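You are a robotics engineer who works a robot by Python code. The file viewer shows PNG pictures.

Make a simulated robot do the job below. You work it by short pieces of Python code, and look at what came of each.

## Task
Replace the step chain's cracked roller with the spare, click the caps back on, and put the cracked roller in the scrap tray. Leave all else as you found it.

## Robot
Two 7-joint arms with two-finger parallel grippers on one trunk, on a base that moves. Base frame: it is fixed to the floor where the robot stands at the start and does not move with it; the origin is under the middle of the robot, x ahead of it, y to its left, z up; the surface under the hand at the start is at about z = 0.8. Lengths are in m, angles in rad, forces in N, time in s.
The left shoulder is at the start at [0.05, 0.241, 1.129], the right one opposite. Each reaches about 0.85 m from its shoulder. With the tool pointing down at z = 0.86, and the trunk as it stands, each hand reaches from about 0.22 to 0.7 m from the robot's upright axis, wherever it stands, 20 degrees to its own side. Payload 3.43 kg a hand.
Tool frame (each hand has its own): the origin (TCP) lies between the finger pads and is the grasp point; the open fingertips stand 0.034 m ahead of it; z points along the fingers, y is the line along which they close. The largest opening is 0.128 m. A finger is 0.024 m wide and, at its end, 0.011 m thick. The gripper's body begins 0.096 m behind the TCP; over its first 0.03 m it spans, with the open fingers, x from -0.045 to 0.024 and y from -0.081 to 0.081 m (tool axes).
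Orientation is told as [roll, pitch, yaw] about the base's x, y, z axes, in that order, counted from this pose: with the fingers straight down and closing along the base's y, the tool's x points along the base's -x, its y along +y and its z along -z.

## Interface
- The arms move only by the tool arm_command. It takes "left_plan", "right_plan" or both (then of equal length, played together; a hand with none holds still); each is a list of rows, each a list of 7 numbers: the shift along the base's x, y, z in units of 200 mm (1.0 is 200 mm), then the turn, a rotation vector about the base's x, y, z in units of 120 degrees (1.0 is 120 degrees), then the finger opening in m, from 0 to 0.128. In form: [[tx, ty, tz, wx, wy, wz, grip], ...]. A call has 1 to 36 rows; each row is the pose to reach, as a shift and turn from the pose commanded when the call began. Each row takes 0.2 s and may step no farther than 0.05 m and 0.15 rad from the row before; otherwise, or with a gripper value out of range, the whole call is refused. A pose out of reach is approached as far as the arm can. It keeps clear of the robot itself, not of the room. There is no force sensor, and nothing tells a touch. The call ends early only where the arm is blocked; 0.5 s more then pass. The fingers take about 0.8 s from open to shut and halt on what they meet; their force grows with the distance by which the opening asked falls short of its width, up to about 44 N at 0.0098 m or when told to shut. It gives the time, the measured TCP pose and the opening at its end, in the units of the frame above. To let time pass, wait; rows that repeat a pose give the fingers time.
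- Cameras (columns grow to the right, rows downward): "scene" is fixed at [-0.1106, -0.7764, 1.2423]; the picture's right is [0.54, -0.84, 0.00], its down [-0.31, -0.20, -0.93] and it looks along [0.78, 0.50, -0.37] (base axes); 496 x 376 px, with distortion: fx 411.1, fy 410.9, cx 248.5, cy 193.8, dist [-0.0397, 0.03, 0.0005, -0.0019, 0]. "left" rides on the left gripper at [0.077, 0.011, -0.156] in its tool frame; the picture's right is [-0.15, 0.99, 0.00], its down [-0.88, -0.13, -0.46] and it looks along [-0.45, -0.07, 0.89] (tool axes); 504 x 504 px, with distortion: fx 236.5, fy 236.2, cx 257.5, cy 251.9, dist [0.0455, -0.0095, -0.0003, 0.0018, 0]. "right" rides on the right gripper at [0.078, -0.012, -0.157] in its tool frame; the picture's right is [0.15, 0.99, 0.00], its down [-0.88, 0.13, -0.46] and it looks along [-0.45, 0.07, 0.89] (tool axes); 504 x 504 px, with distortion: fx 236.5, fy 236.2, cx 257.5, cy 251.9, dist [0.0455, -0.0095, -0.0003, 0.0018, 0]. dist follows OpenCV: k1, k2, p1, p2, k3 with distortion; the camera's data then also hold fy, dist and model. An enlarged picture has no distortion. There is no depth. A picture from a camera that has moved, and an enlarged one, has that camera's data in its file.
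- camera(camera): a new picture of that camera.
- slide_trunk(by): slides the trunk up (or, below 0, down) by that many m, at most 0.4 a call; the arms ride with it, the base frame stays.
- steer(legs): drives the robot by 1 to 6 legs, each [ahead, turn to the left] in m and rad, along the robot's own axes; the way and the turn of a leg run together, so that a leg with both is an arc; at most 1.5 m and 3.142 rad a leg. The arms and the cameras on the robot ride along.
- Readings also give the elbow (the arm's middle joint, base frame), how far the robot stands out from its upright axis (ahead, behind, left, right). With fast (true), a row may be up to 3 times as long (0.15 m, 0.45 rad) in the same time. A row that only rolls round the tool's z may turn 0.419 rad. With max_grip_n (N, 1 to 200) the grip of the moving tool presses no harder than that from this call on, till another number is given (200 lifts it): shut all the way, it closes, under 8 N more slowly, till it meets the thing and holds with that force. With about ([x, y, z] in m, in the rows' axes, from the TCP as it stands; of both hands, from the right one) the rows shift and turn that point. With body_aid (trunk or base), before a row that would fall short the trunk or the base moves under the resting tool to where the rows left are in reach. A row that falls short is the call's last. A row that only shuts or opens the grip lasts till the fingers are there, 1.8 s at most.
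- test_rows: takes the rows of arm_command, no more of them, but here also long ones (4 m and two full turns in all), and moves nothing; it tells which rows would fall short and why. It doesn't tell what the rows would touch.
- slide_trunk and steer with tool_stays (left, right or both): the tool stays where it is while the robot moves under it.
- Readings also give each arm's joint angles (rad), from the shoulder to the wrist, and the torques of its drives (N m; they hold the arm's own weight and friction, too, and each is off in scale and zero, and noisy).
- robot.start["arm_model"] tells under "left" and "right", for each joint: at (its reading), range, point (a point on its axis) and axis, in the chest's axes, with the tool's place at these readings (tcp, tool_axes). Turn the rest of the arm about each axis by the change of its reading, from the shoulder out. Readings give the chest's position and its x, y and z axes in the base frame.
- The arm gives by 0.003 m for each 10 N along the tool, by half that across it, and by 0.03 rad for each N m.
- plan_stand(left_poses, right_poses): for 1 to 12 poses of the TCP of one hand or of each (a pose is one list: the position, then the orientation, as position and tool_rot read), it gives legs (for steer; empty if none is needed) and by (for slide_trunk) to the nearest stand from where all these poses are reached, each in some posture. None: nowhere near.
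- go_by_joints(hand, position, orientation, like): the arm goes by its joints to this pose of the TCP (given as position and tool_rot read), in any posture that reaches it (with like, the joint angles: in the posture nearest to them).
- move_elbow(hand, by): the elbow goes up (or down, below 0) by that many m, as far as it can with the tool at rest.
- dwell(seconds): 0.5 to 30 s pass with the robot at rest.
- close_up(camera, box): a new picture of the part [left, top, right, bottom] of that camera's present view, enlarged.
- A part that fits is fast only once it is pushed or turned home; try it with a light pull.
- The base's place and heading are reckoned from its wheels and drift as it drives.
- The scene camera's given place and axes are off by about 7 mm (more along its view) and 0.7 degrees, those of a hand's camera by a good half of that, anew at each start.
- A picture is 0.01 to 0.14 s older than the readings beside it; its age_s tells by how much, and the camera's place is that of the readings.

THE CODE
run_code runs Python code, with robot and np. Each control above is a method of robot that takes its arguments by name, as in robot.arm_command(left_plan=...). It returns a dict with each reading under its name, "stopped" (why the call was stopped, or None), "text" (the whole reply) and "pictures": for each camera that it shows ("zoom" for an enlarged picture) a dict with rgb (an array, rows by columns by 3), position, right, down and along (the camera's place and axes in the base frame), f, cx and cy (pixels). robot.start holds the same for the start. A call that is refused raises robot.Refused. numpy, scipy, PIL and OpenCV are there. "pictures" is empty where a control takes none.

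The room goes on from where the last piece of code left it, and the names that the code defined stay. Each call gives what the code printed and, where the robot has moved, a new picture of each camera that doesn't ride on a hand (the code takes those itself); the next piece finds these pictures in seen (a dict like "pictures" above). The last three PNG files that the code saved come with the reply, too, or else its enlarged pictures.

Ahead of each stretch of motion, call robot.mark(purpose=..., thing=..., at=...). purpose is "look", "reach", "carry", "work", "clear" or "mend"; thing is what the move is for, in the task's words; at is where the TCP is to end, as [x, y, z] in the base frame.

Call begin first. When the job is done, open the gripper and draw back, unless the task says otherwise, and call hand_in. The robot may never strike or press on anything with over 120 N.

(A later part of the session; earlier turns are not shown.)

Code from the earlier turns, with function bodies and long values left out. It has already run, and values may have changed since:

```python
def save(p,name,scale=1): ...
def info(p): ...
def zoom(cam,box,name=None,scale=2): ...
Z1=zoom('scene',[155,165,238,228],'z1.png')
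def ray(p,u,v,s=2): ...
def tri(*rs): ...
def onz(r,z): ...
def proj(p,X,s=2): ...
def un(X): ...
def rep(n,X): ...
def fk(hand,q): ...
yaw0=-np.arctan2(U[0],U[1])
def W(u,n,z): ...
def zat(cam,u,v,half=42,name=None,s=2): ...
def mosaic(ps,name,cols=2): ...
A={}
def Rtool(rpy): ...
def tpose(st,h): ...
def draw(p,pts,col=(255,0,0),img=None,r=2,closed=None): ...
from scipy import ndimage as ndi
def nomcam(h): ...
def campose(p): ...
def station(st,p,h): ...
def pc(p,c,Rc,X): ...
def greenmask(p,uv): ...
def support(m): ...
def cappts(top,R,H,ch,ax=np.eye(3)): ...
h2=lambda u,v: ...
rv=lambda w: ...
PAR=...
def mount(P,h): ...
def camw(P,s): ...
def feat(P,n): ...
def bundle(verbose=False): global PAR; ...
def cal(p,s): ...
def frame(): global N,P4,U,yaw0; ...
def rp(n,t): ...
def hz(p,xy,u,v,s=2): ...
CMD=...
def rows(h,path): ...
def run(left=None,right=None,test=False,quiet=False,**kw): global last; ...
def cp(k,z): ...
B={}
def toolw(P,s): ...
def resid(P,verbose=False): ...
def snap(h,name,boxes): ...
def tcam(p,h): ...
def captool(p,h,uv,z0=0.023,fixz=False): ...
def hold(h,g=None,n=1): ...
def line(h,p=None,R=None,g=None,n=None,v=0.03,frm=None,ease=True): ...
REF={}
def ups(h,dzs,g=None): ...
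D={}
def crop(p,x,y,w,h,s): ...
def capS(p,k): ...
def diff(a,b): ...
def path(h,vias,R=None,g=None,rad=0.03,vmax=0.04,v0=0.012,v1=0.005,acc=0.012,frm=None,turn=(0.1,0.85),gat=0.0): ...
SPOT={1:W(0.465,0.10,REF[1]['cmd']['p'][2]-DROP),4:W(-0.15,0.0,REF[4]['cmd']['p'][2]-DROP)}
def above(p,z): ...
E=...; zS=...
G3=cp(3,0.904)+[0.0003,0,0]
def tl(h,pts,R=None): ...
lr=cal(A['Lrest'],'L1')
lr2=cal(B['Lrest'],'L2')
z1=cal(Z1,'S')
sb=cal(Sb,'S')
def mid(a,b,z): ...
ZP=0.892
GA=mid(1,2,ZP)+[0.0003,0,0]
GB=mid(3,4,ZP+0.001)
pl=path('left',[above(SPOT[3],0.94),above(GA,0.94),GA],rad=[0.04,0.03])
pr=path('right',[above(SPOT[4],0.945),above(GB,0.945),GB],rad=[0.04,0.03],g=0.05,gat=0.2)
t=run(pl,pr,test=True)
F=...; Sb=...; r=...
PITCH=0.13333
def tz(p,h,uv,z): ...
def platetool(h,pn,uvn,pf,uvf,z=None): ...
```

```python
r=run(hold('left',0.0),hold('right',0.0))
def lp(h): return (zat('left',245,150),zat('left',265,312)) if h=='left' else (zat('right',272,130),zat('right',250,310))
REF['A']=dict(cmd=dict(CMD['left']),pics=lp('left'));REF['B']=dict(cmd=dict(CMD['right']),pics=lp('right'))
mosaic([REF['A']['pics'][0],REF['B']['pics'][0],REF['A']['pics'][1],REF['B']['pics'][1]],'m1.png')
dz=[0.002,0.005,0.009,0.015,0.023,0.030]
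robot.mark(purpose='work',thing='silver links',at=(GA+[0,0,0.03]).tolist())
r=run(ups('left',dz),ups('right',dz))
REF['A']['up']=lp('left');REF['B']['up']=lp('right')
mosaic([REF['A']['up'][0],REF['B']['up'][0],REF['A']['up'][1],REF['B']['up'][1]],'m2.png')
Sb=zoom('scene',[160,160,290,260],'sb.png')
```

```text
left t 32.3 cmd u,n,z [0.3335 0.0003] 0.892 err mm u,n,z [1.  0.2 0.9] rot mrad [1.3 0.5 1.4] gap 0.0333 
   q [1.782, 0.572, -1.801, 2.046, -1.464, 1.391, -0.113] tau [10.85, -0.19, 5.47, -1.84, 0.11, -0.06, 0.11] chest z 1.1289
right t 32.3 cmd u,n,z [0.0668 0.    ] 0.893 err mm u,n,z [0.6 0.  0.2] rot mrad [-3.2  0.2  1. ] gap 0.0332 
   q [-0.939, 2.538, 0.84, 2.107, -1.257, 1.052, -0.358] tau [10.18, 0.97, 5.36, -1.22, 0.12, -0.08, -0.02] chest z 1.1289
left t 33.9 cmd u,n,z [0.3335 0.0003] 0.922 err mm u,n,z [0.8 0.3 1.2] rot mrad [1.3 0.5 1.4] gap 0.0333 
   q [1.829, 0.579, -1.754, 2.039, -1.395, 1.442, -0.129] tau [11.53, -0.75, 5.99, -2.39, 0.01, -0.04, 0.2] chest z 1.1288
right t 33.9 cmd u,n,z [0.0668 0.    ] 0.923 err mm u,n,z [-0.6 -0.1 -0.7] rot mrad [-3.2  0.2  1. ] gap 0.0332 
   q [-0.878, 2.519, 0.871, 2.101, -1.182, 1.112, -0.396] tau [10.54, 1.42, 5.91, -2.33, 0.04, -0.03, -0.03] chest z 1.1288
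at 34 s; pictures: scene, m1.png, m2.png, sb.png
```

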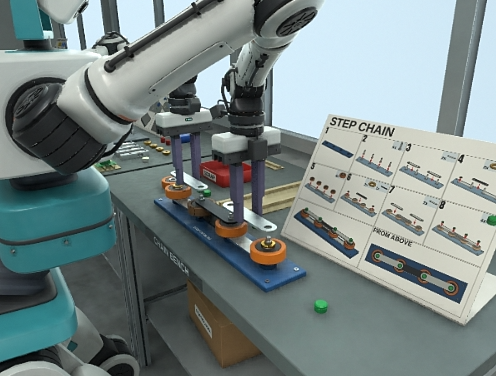

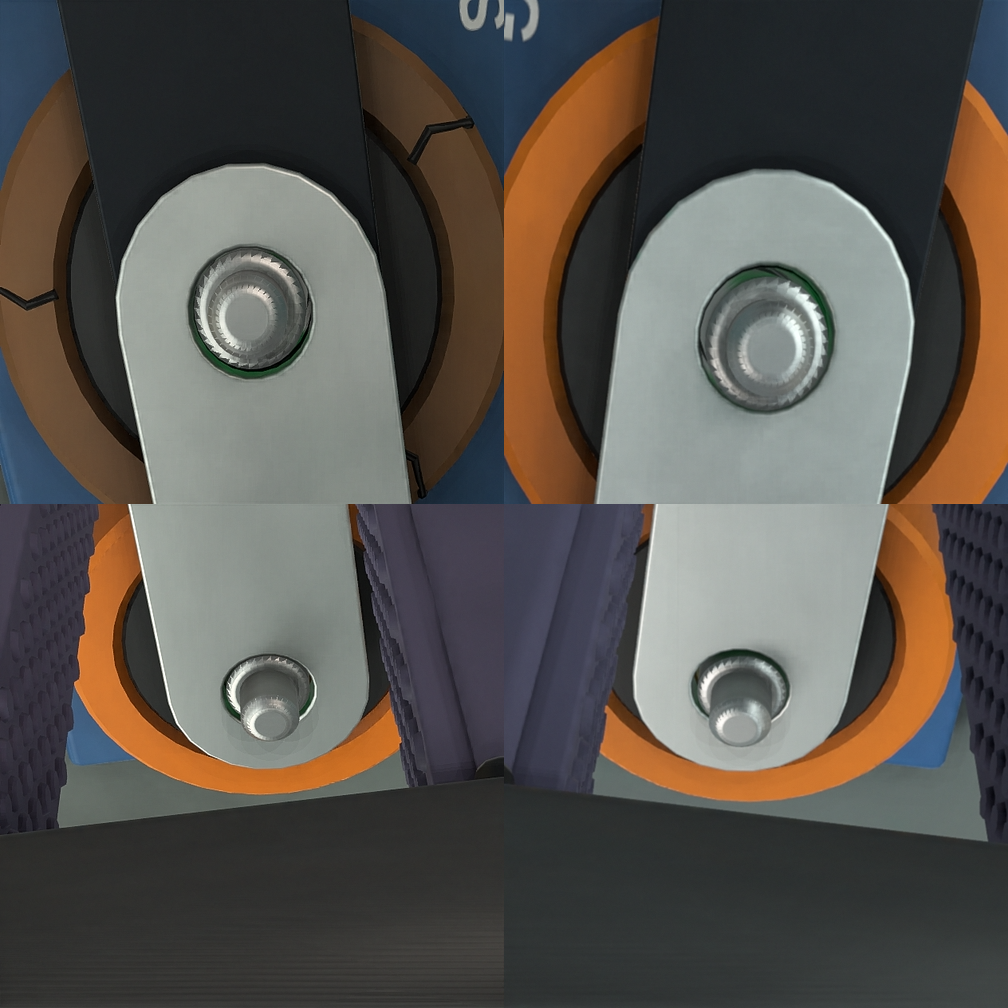

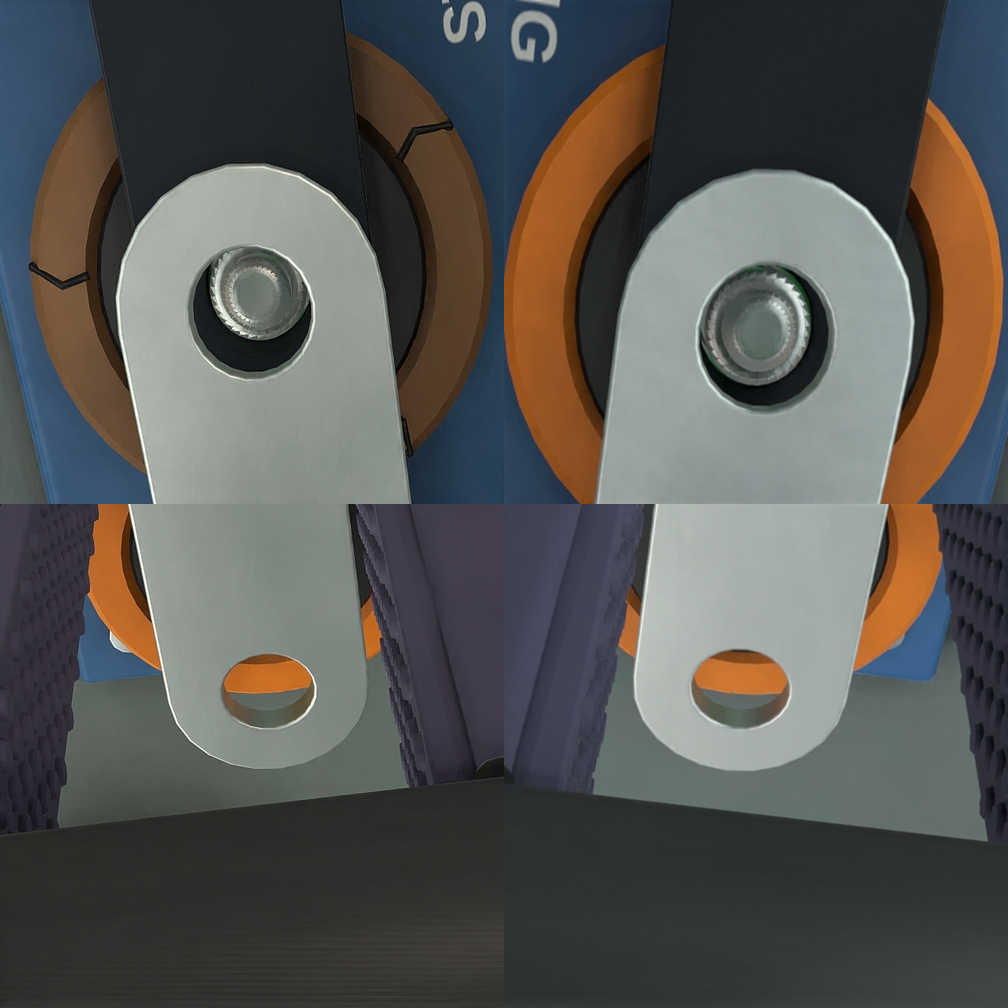

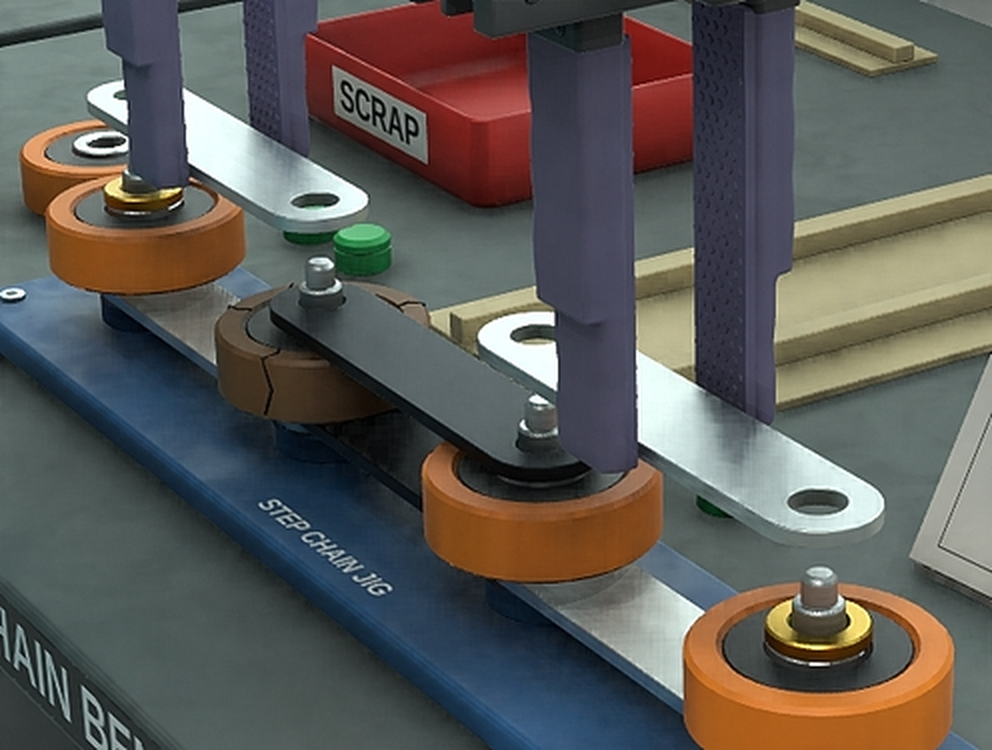

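```python
RA=W(0.290,0.188,0.8415);RK=W(0.291,0.122,0.8415)
pl=path('left',[above(RA,0.922),RA],rad=0.05,v1=0.003)
WAIT=W(-0.075,0,CMD['right']['p'][2]+0.005)
pr=line('right',WAIT,n=7)
t=run(pl,pr,test=True)
if 'every row is in reach' in t['text']:
    robot.mark(purpose='carry',thing='silver link',at=RA.tolist())
    r=run(pl,pr)
    a=lp('left');s=zS(RA-[0,0,0.025]);s2=zS(RA-[0,0,0.025],21)
    mosaic([a[0],a[1],s,s2],'m1.png')
```

```text
10 rows: every row is in reach
left t 36.2 cmd u,n,z [0.29  0.188] 0.8415 err mm u,n,z [-0.5  1.3  3. ] rot mrad [ 1.3  0.5 -0.6] gap 0.0333 
   q [1.593, 0.173, -1.796, 1.065, -1.442, 1.389, -0.679] tau [12.6, -0.65, 3.76, -1.89, -0.02, -0.22, 0.21] chest z 1.1296
right t 36.2 cmd u,n,z [-0.075 -0.   ] 0.928 err mm u,n,z [-0.8 -1.   0.5] rot mrad [-3.2  0.2  1. ] gap 0.0332 
   q [-0.726, 2.075, 0.686, 2.107, -1.3, 1.299, -0.756] tau [8.36, 5.38, 6.38, -1.39, -0.06, -0.16, 0.04] chest z 1.1296
at 36 s; pictures: scene, m1.png
```

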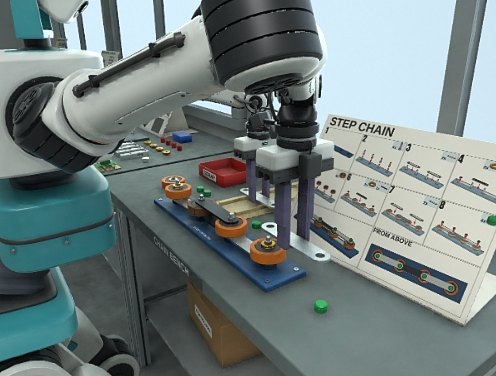

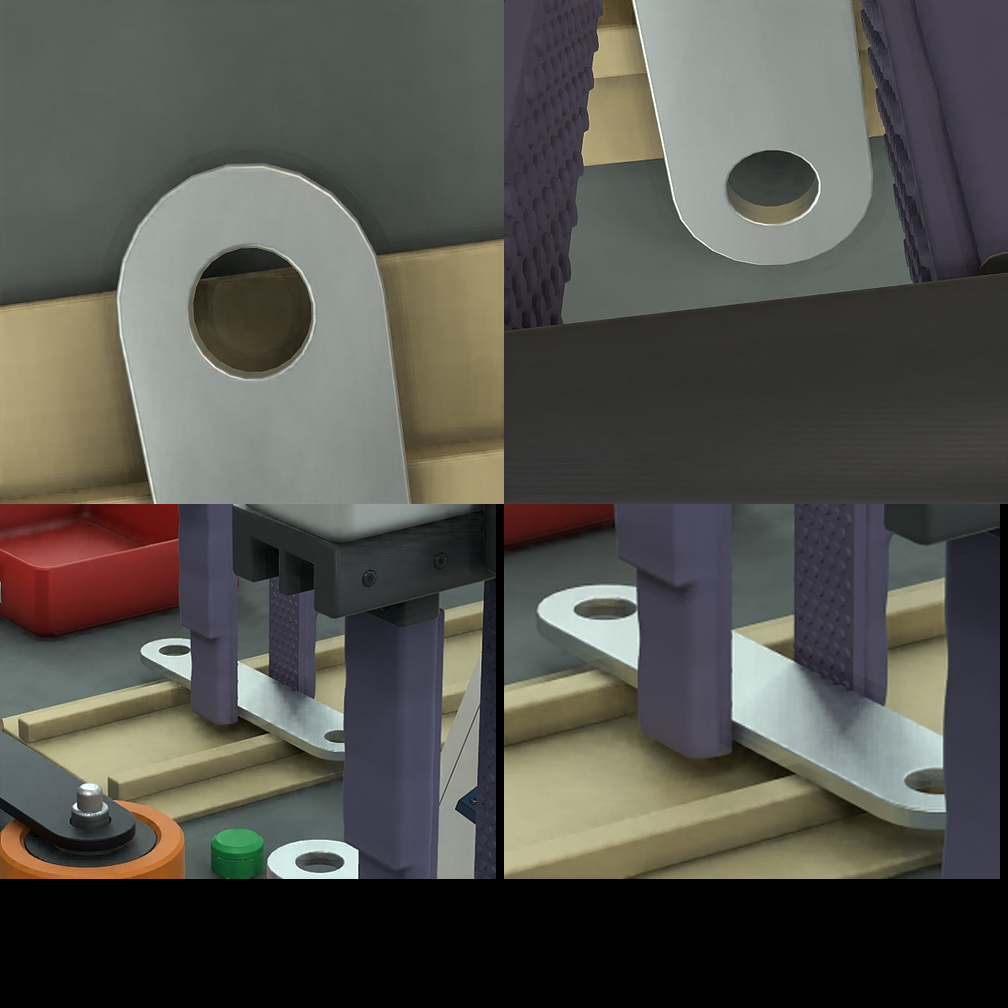

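```python
robot.mark(purpose='clear',thing='silver link',at=RA.tolist())
r=run(hold('left',0.05))
REF['A']['rest']=lp('left')
GK=mid(2,3,0.887)+[0.0003,0,0]
pl=path('left',[above(RA,0.935),above(GK,0.935),GK],rad=[0.045,0.03])
t=run(pl,test=True)
if 'every row is in reach' in t['text']:
    robot.mark(purpose='reach',thing='black link',at=GK.tolist())
    r=run(pl)
    F['Kn'],F['Kf']=snap('left','L9',[(245,150),(265,312)])
    mosaic([REF['A']['rest'][0],F['Kn'],REF['A']['rest'][1],F['Kf']],'m1.png')
```

```text
left t 36.8 cmd u,n,z [0.29  0.188] 0.8415 err mm u,n,z [-0.7  0.3  0.4] rot mrad [1.3 0.5 1.4] gap 0.0505 
   q [1.592, 0.175, -1.799, 1.07, -1.445, 1.386, -0.675] tau [15.0, -0.66, 5.31, -1.89, -0.03, -0.13, 0.12] chest z 1.1294
11 rows: every row is in reach
left t 39.6 cmd u,n,z [0.2002 0.0003] 0.887 err mm u,n,z [-0.5  0.6 -1.1] rot mrad [1.3 0.5 1.4] gap 0.0505 
   q [1.749, 0.133, -1.766, 1.731, -1.421, 1.375, 0.01] tau [12.25, 0.89, 5.62, -1.72, 0.0, -0.02, 0.24] chest z 1.1275
at 40 s; pictures: scene, m1.png
```

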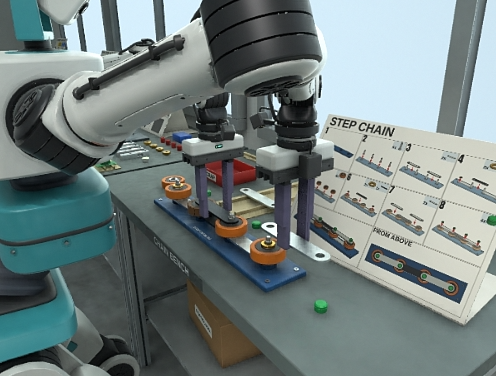

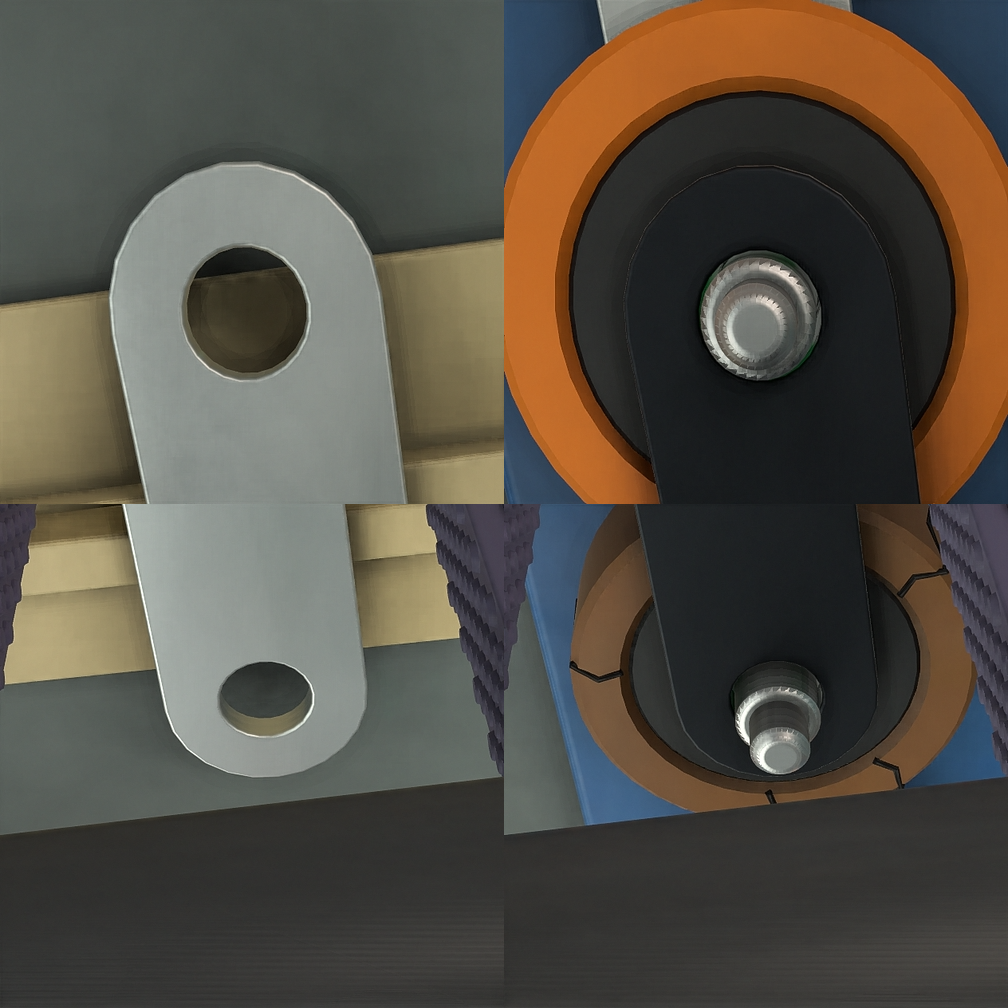

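```python
r=run(hold('left',0.0))
REF['K']=dict(cmd=dict(CMD['left']),pics=lp('left'))
robot.mark(purpose='work',thing='black link',at=(GK+[0,0,0.035]).tolist())
r=run(ups('left',[0.002,0.005,0.010,0.017,0.027,0.035]))
REF['K']['up']=lp('left')
mosaic([REF['K']['pics'][0],REF['K']['up'][0],REF['K']['pics'][1],REF['K']['up'][1]],'m1.png')
Sb=zoom('scene',[160,160,290,260],'sb.png')
```

```text
left t 40.6 cmd u,n,z [0.2002 0.0003] 0.887 err mm u,n,z [-0.6  0.6 -0.7] rot mrad [1.7 1.5 1.4] gap 0.0334 
   q [1.749, 0.133, -1.766, 1.731, -1.421, 1.377, 0.009] tau [11.4, 0.63, 5.53, -1.97, -0.15, -0.17, 0.21] chest z 1.1275
left t 42.2 cmd u,n,z [0.2002 0.0003] 0.922 err mm u,n,z [ 0.1 -0.1  0.5] rot mrad [ 1.3  0.5 -0.6] gap 0.0334 
   q [1.82, 0.141, -1.723, 1.728, -1.342, 1.422, -0.005] tau [12.16, 0.6, 6.08, -3.08, -0.02, -0.12, 0.22] chest z 1.1263
at 42 s; pictures: scene, m1.png, sb.png
```

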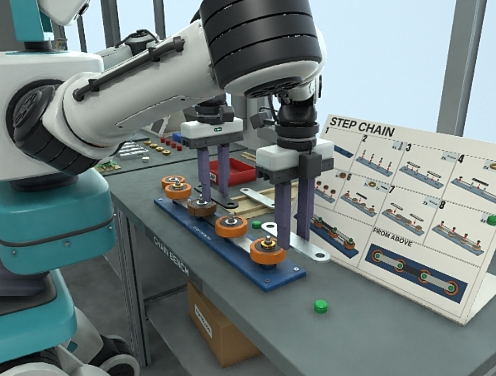

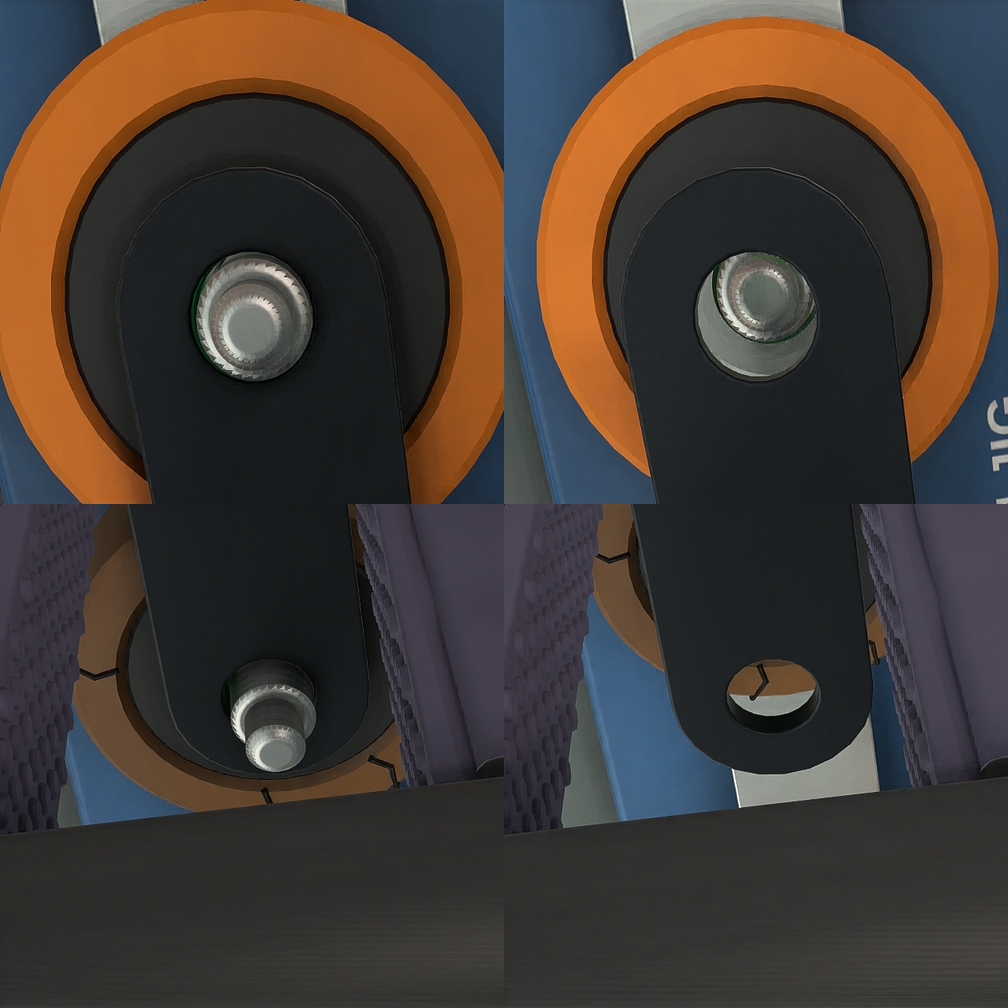

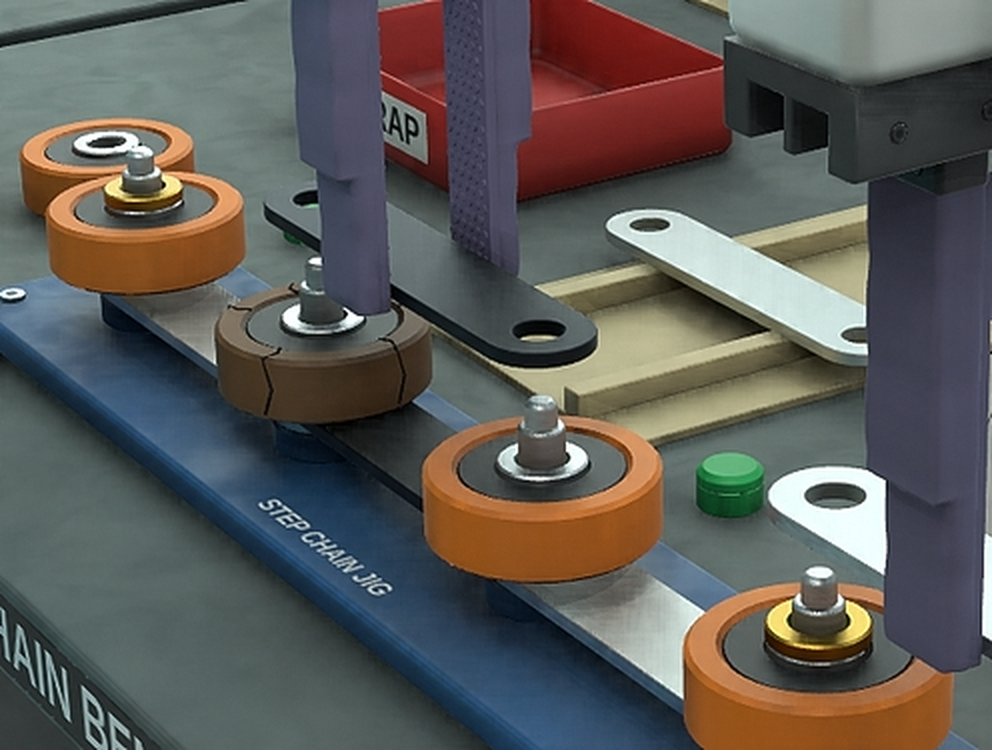

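```python
RK=W(0.291,0.122,0.8425)
pl=path('left',[above(RK,0.922),RK],rad=0.04,v1=0.003)
robot.mark(purpose='carry',thing='black link',at=RK.tolist())
r=run(pl)
robot.mark(purpose='clear',thing='black link',at=RK.tolist())
r=run(hold('left',0.05))
REF['K']['rest']=lp('left')
R45=Rtool([0,0,yaw0+np.pi/4])
GR=cp(2,0.874)+[0.0003,0,0]
pl=path('left',[above(RK,0.935),above(GR,0.935),GR],R=R45,g=0.092,gat=0.12,rad=[0.04,0.03],turn=(0.12,0.8))
for q in pl: print(un(q['p']),round(q['p'][2],3),q['g'])
t=run(pl,test=True)
mosaic(list(REF['K']['rest']),'m1.png')
```

```text
left t 44.3 cmd u,n,z [0.291 0.122] 0.8425 err mm u,n,z [-0.3  0.6  1.2] rot mrad [1.3 0.5 1.4] gap 0.0334 
   q [1.632, 0.307, -1.824, 1.443, -1.482, 1.347, -0.436] tau [13.53, -0.65, 5.34, -1.56, 0.08, -0.24, 0.11] chest z 1.1309
left t 45.1 cmd u,n,z [0.291 0.122] 0.8425 err mm u,n,z [-0.1  0.4  1.3] rot mrad [ 1.3  0.5 -0.6] gap 0.0504 
   q [1.632, 0.305, -1.824, 1.443, -1.482, 1.346, -0.436] tau [13.86, 0.15, 5.48, -1.44, -0.07, -0.11, 0.2] chest z 1.1306
[0.291 0.122] 0.859 0.05
[0.291 0.122] 0.885 0.092
[0.2905 0.1194] 0.913 0.092
[0.2868 0.1008] 0.932 0.092
[0.2813 0.0735] 0.935 0.092
[0.2758 0.0458] 0.935 0.092
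[0.2703 0.0182] 0.934 0.092
[0.267  0.0015] 0.916 0.092
[0.2668 0.0003] 0.896 0.092
[0.2668 0.0003] 0.882 0.092
[0.2668 0.0003] 0.874 0.092
11 rows: every row is in reach
at 45 s; pictures: scene, m1.png
```

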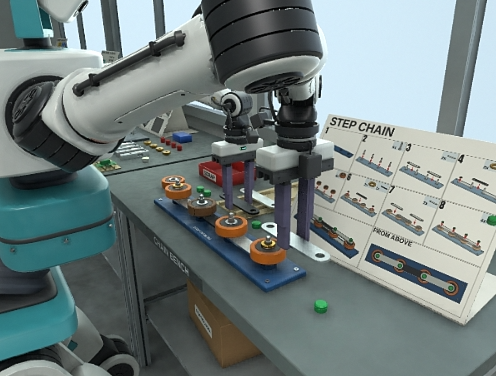

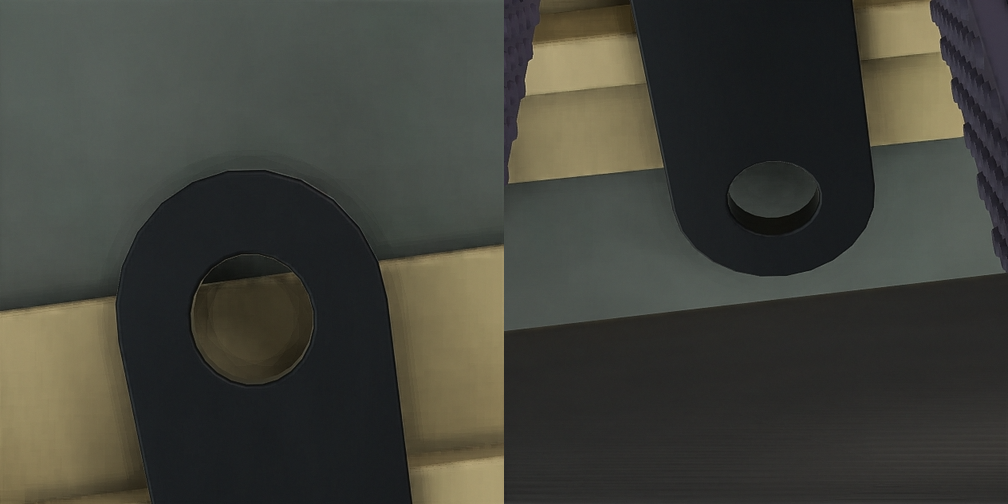

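```python
pl=path('left',[above(RK,0.935),above(GR,0.935),GR],R=R45,g=0.092,gat=0.22,rad=[0.04,0.03],turn=(0.12,0.8))
robot.mark(purpose='reach',thing='cracked roller',at=GR.tolist())
r=run(pl)
F['cr'],=snap('left','L10',[(259,250,60)]);F['cr2']=zat('left',259,255)
s=zS(cp(2,0.85));s2=zS(cp(2,0.85),21)
mosaic([F['cr'],F['cr2'],s,s2],'m1.png')
```

```text
left t 47.8 cmd u,n,z [0.2668 0.0003] 0.874 err mm u,n,z [ 0.1 -0.7  0.5] rot mrad [ 2.6 -1.1  2.7] gap 0.0926 
   q [1.695, 0.351, -1.765, 1.909, -1.511, 1.393, -0.796] tau [11.28, 0.42, 5.12, -1.11, -0.07, -0.14, 0.26] chest z 1.1302
at 48 s; pictures: scene, m1.png
```

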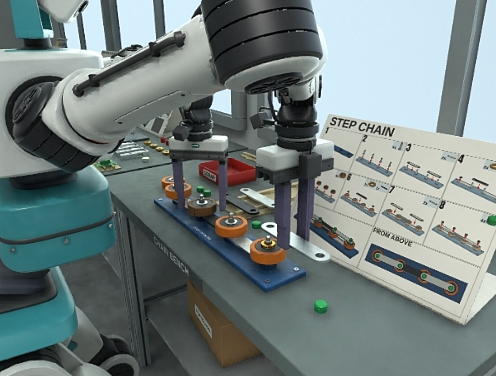

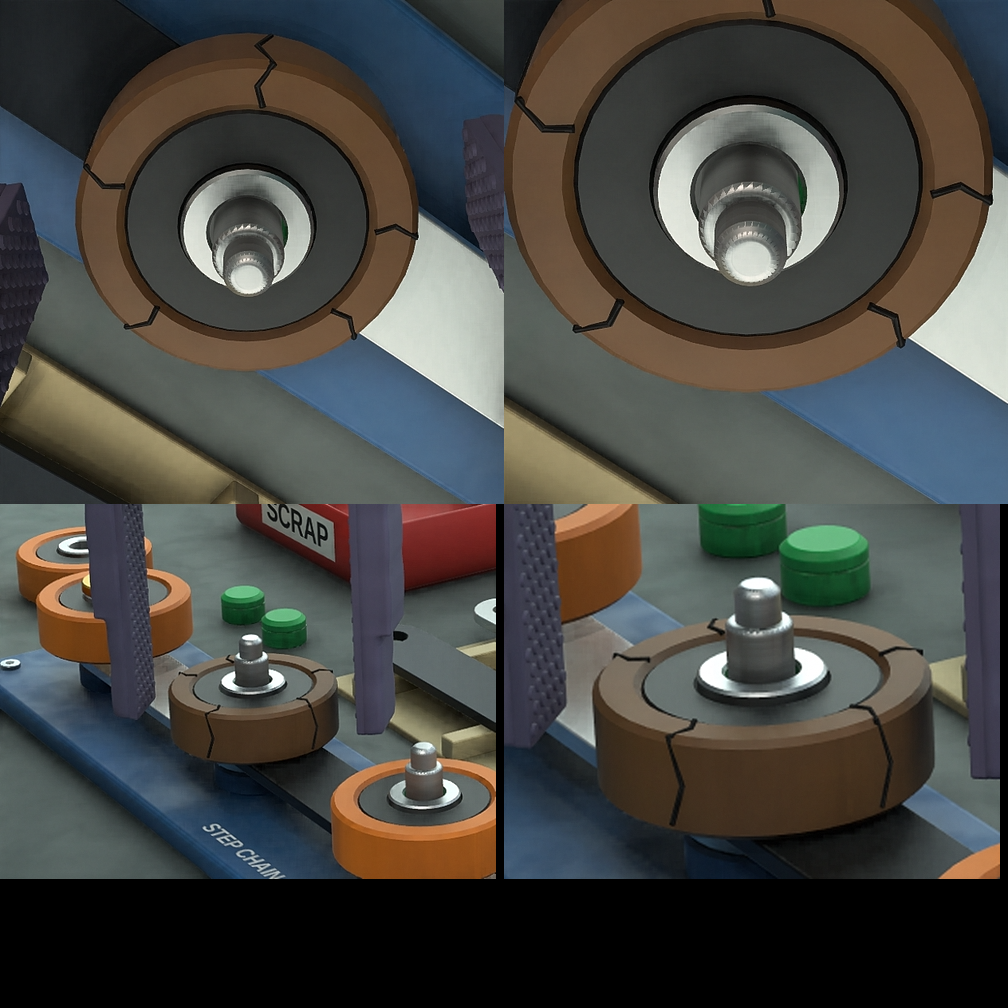

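```python
print('hub in tool',tz(F['cr2'],'left',(245,191),0.0175),'pin top',tz(F['cr2'],'left',(247,257),0.0))
r=run(hold('left',0.0))
REF['R']=dict(cmd=dict(CMD['left']),pic=zat('left',259,255),S=zS(cp(2,0.85)))
robot.mark(purpose='work',thing='cracked roller',at=(GR+[0,0,0.056]).tolist())
r=run(ups('left',[0.002,0.006,0.012,0.020,0.030,0.042,0.056]))
REF['R']['up']=zat('left',259,255);REF['R']['Sup']=zS(cp(2,0.85))
mosaic([REF['R']['pic'],REF['R']['up'],REF['R']['S'],REF['R']['Sup']],'m1.png')
```

```text
hub in tool [0.0012 0.0001 0.0175] pin top [-0.  0. -0.]
left t 48.9 cmd u,n,z [0.2668 0.0003] 0.874 err mm u,n,z [ 0.2 -0.7  0.2] rot mrad [ 2.6 -1.1  2.7] gap 0.0692 
   q [1.695, 0.351, -1.765, 1.909, -1.513, 1.393, -0.798] tau [11.67, -0.23, 5.45, -1.69, -0.1, -0.15, 0.19] chest z 1.1301
left t 50.7 cmd u,n,z [0.2668 0.0003] 0.93 err mm u,n,z [ 0.3 -0.2  0.1] rot mrad [ 2.6 -1.1  2.7] gap 0.0692 
   q [1.801, 0.363, -1.688, 1.906, -1.381, 1.47, -0.819] tau [11.61, 0.28, 5.76, -2.19, -0.03, -0.03, 0.21] chest z 1.129
at 51 s; pictures: scene, m1.png
```

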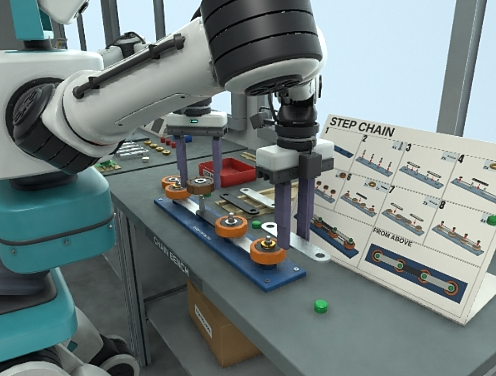

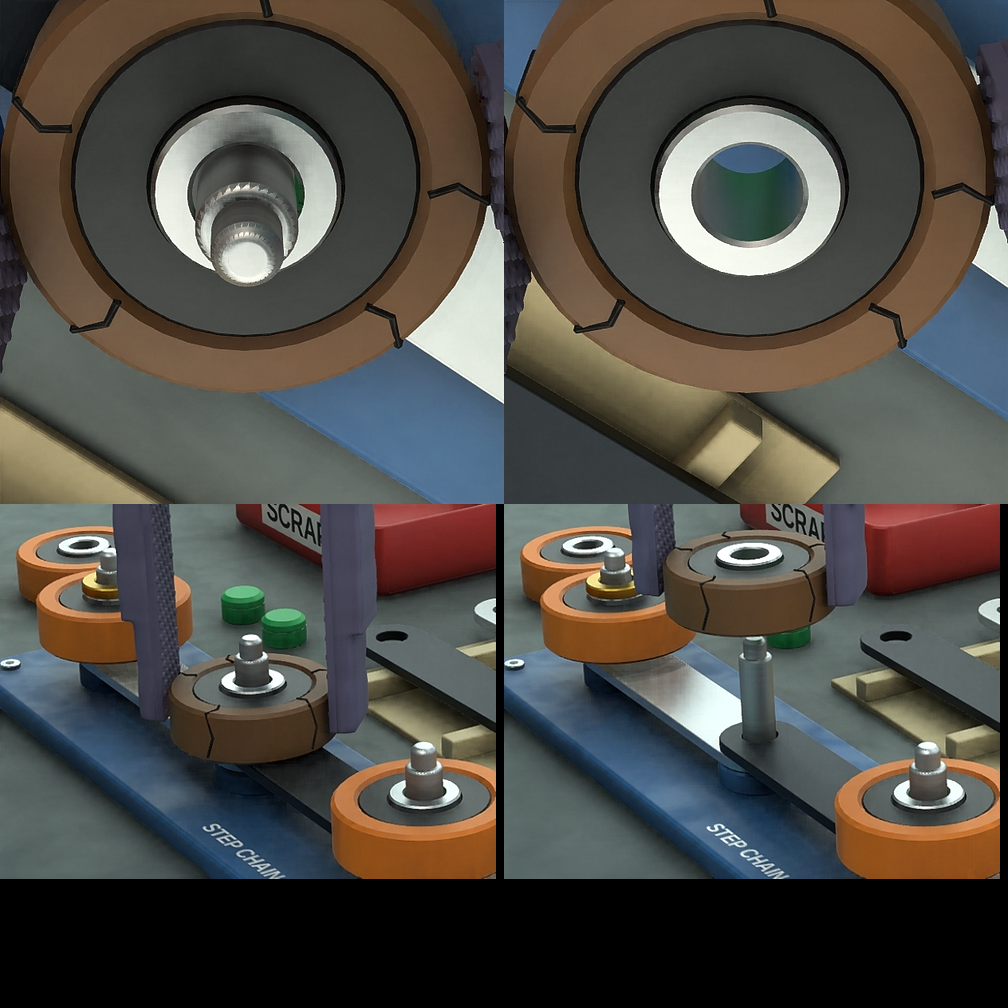

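```python
XR=W(0.555,-0.043,0.8412)
pl=path('left',[W(0.36,-0.014,0.94),above(XR,0.94),XR],rad=[0.04,0.05],v1=0.003)
t=run(pl,test=True)
if 'every row is in reach' in t['text']:
    robot.mark(purpose='carry',thing='cracked roller',at=XR.tolist())
    r=run(pl)
    a=zat('left',259,255)
    robot.mark(purpose='clear',thing='cracked roller',at=XR.tolist())
    r=run(hold('left',0.09))
    b=zat('left',259,255);REF['R']['bench']=b
    mosaic([a,b,zS(XR-[0,0,0.02])],'m1.png')
    Lx=robot.camera(camera='left')['pictures']['left']; save(Lx,'left1.png',2)
print(un(PAR['sp']),PAR['sp'])
```

```text
13 rows: every row is in reach
left t 53.6 cmd u,n,z [ 0.555 -0.043] 0.8412 err mm u,n,z [-0.7 -0.4  1.7] rot mrad [ 2.6 -1.1  2.7] gap 0.0692 
   q [1.62, 1.379, -1.822, 2.272, -1.7, 1.41, -1.435] tau [6.51, -0.37, 5.1, -0.02, -0.01, -0.08, 0.21] chest z 1.1305
left t 54.1 cmd u,n,z [ 0.555 -0.043] 0.8412 err mm u,n,z [-0.7 -0.3  1.8] rot mrad [ 1.1 -2.8  3.7] gap 0.09 
   q [1.62, 1.379, -1.822, 2.272, -1.7, 1.41, -1.435] tau [5.99, -1.19, 4.17, -0.18, -0.02, -0.03, 0.16] chest z 1.1305
[0.5512 0.0527] [0.7665 0.0756 0.824 ]
at 54 s; pictures: scene, m1.png, left1.png
```

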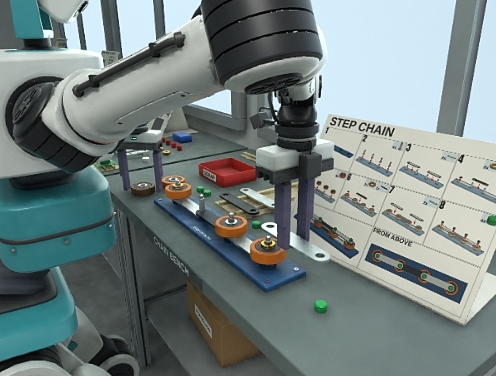

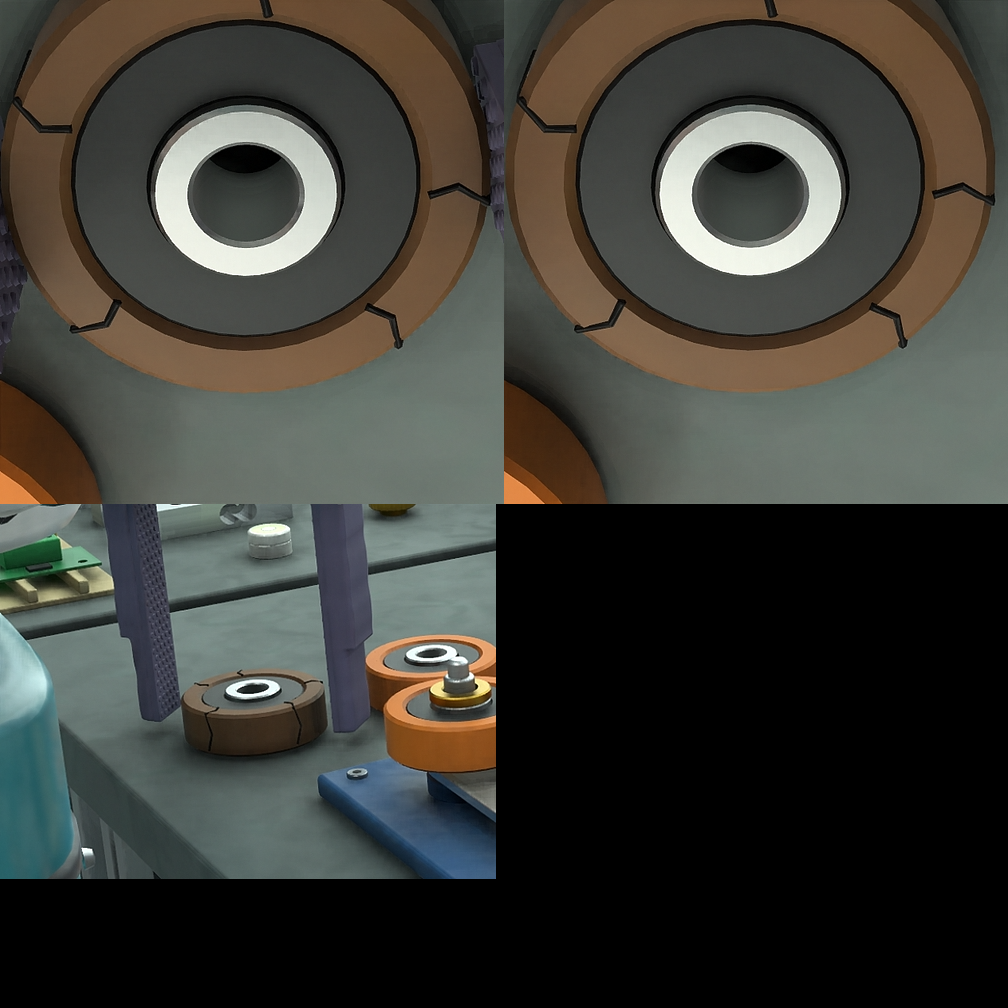

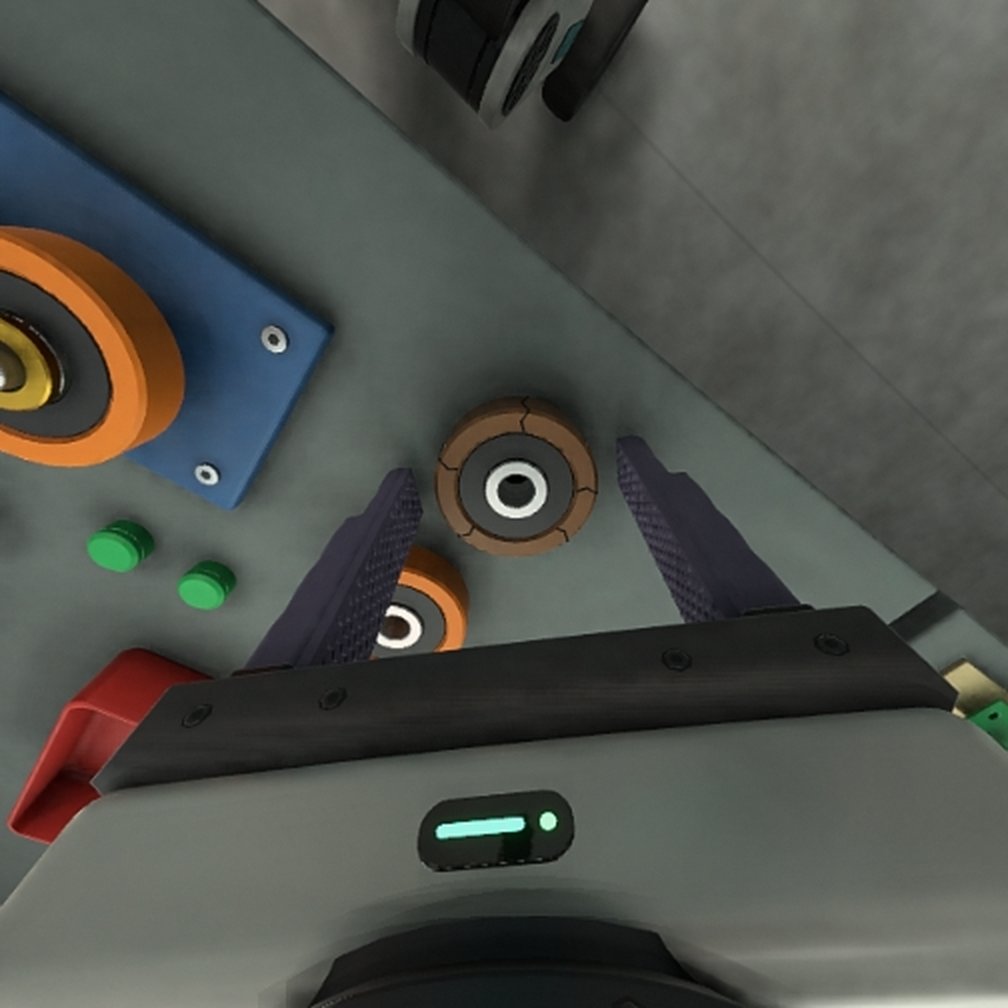

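```python
hs=onz(ray(tcam(Lx,'left'),397,627),0.0175);hc=onz(ray(tcam(Lx,'left'),516.5,489.5),0.0175)
GS=CMD['left']['p']+CMD['left']['R']@(hs-hc);print(hs,hc,GS,un(GS),PAR['sp'])
GS=np.array([*(0.5*(GS[:2]+PAR['sp'][:2]+[0.0003,0]-0.0012*R45[:2,0])),0.8415]);print(GS)
pl=path('left',[above(XR,0.885),above(GS,0.885),GS],rad=[0.022,0.022],vmax=0.03)
robot.mark(purpose='reach',thing='spare roller',at=GS.tolist())
r=run(pl)
a=zat('left',259,255);mosaic([a,REF['R']['up']],'m1.png')
```

```text
[-0.0636 -0.0687  0.0175] [0.0015 0.0003 0.0175] [0.7661 0.077  0.8412] [0.5523 0.0518] [0.7665 0.0756 0.824 ]
[0.767  0.0765 0.8415]
left t 56.1 cmd u,n,z [0.5522 0.0528] 0.8415 err mm u,n,z [ 0.7 -0.9  0. ] rot mrad [ 3.9 -1.6  0.7] gap 0.09 
   q [1.689, 1.129, -1.873, 1.913, -1.59, 1.374, -1.56] tau [9.06, -1.04, 5.36, -0.85, -0.08, -0.11, 0.23] chest z 1.1258
at 56 s; pictures: scene, m1.png
```

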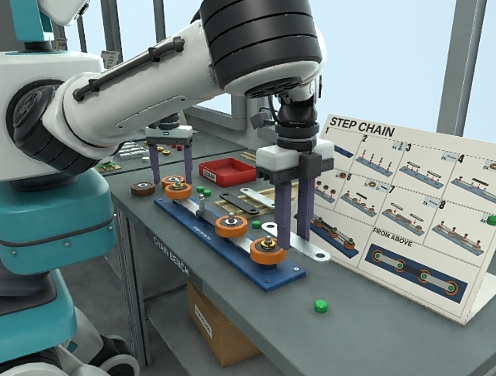

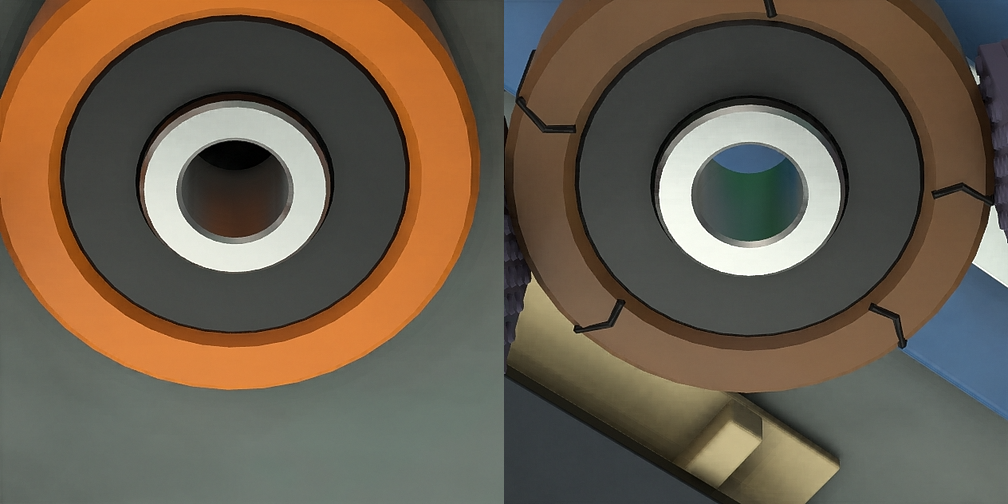

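```python
r=run(hold('left',0.0))
def hubc(p):
    a=np.asarray(p['rgb']).astype(float);m=(a.min(2)>150);m[:80]=0;m[320:]=0;m[:,:120]=0;m[:,380:]=0
    m=ndi.binary_opening(m,iterations=2);lab,n=ndi.label(m);k=np.argmax(ndi.sum(m,lab,range(1,n+1)))+1
    f=ndi.binary_fill_holes(lab==k);v,u=np.nonzero(f);return np.array([u.mean(),v.mean()]),np.sqrt(len(u)/np.pi)
a=zat('left',259,255)
print(hubc(a),hubc(REF['R']['up']))
dtool=tz(a,'left',hubc(a)[0],0.0175)-tz(a,'left',hubc(REF['R']['up'])[0],0.0175);print(dtool)
GR2=REF['R']['cmd']['p']-R45@dtool
pl=path('left',[above(GS,0.94),above(GR2,0.94),above(GR2,0.922)],rad=[0.045,0.016])
t=run(pl,test=True)
if 'every row is in reach' in t['text'] and 0.066<r['left_finger_gap']<0.072:
    robot.mark(purpose='carry',thing='spare roller',at=GR2.tolist())
    r=run(pl)
    b=zat('left',259,255);print(hubc(b))
    s=zS(cp(2,0.85));s2=zS(cp(2,0.88),21)
    mosaic([a,b,s,s2],'m1.png')
```

```text
left t 57.3 cmd u,n,z [0.5522 0.0528] 0.8415 err mm u,n,z [ 0.5 -0.7  0.1] rot mrad [ 4.7 -3.5  0.7] gap 0.0692 
   q [1.689, 1.129, -1.871, 1.913, -1.592, 1.374, -1.56] tau [9.01, -1.21, 5.62, -1.35, -0.02, -0.17, 0.3] chest z 1.1258
(array([244.6174, 188.2577]), np.float64(86.6246919584519)) (array([245.1137, 192.5557]), np.float64(86.56220145517577))
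[0.0007 0.     0.    ]
13 rows: every row is in reach
left t 60.3 cmd u,n,z [0.2672 0.0008] 0.922 err mm u,n,z [-0.9 -0.2  0. ] rot mrad [ 3.5 -0.7  3.7] gap 0.0692 
   q [1.785, 0.36, -1.702, 1.906, -1.398, 1.457, -0.815] tau [11.79, 0.09, 5.75, -2.01, -0.05, -0.12, 0.15] chest z 1.1304
(array([244.5159, 188.5175]), np.float64(86.45181390575564))
at 60 s; pictures: scene, m1.png
```

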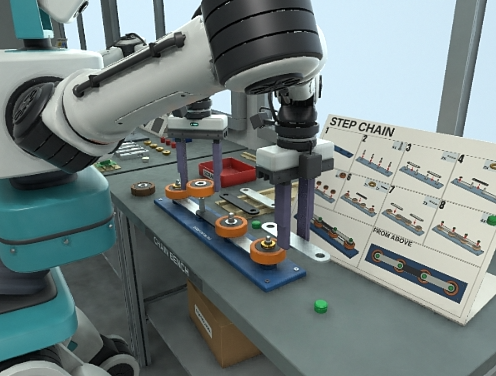

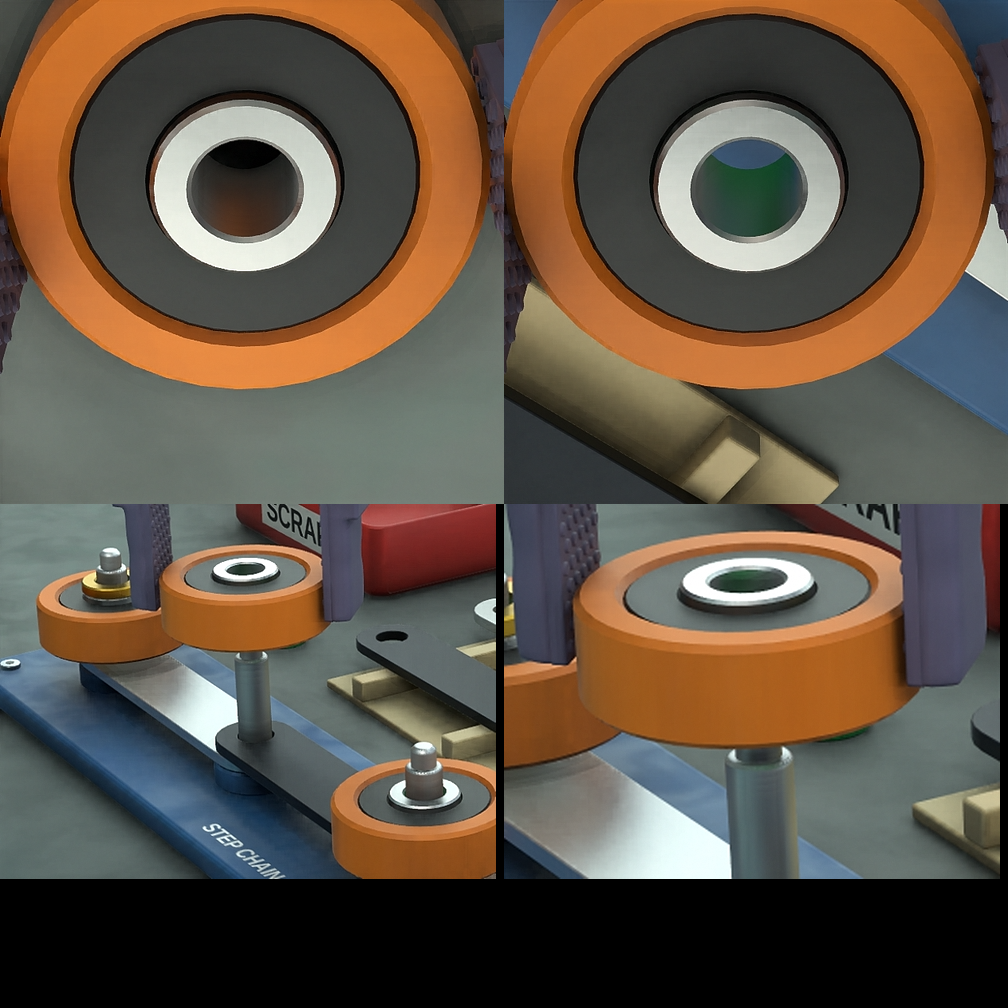

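```python
def downs(h,zs,xy=None):
    c=CMD[h];xy=c['p'] if xy is None else xy
    return [dict(p=above(xy,z),R=c['R'],g=c['g']) for z in zs]
robot.mark(purpose='carry',thing='spare roller',at=GR2.tolist())
r=run(downs('left',[0.915,0.909,0.904,0.899,0.893,0.886,0.880,0.876,0.8738]))
b=zat('left',259,255);s=zS(cp(2,0.85))
mosaic([b,REF['R']['pic'],s,REF['R']['S']],'m1.png')
```

```text
left t 62.6 cmd u,n,z [0.2672 0.0008] 0.8738 err mm u,n,z [ 0.4 -0.2  0.4] rot mrad [ 2.1 -2.4  1.7] gap 0.0692 
   q [1.702, 0.351, -1.772, 1.909, -1.506, 1.388, -0.798] tau [11.34, 0.58, 5.78, -1.17, -0.09, -0.21, 0.26] chest z 1.1304
at 63 s; pictures: scene, m1.png
```

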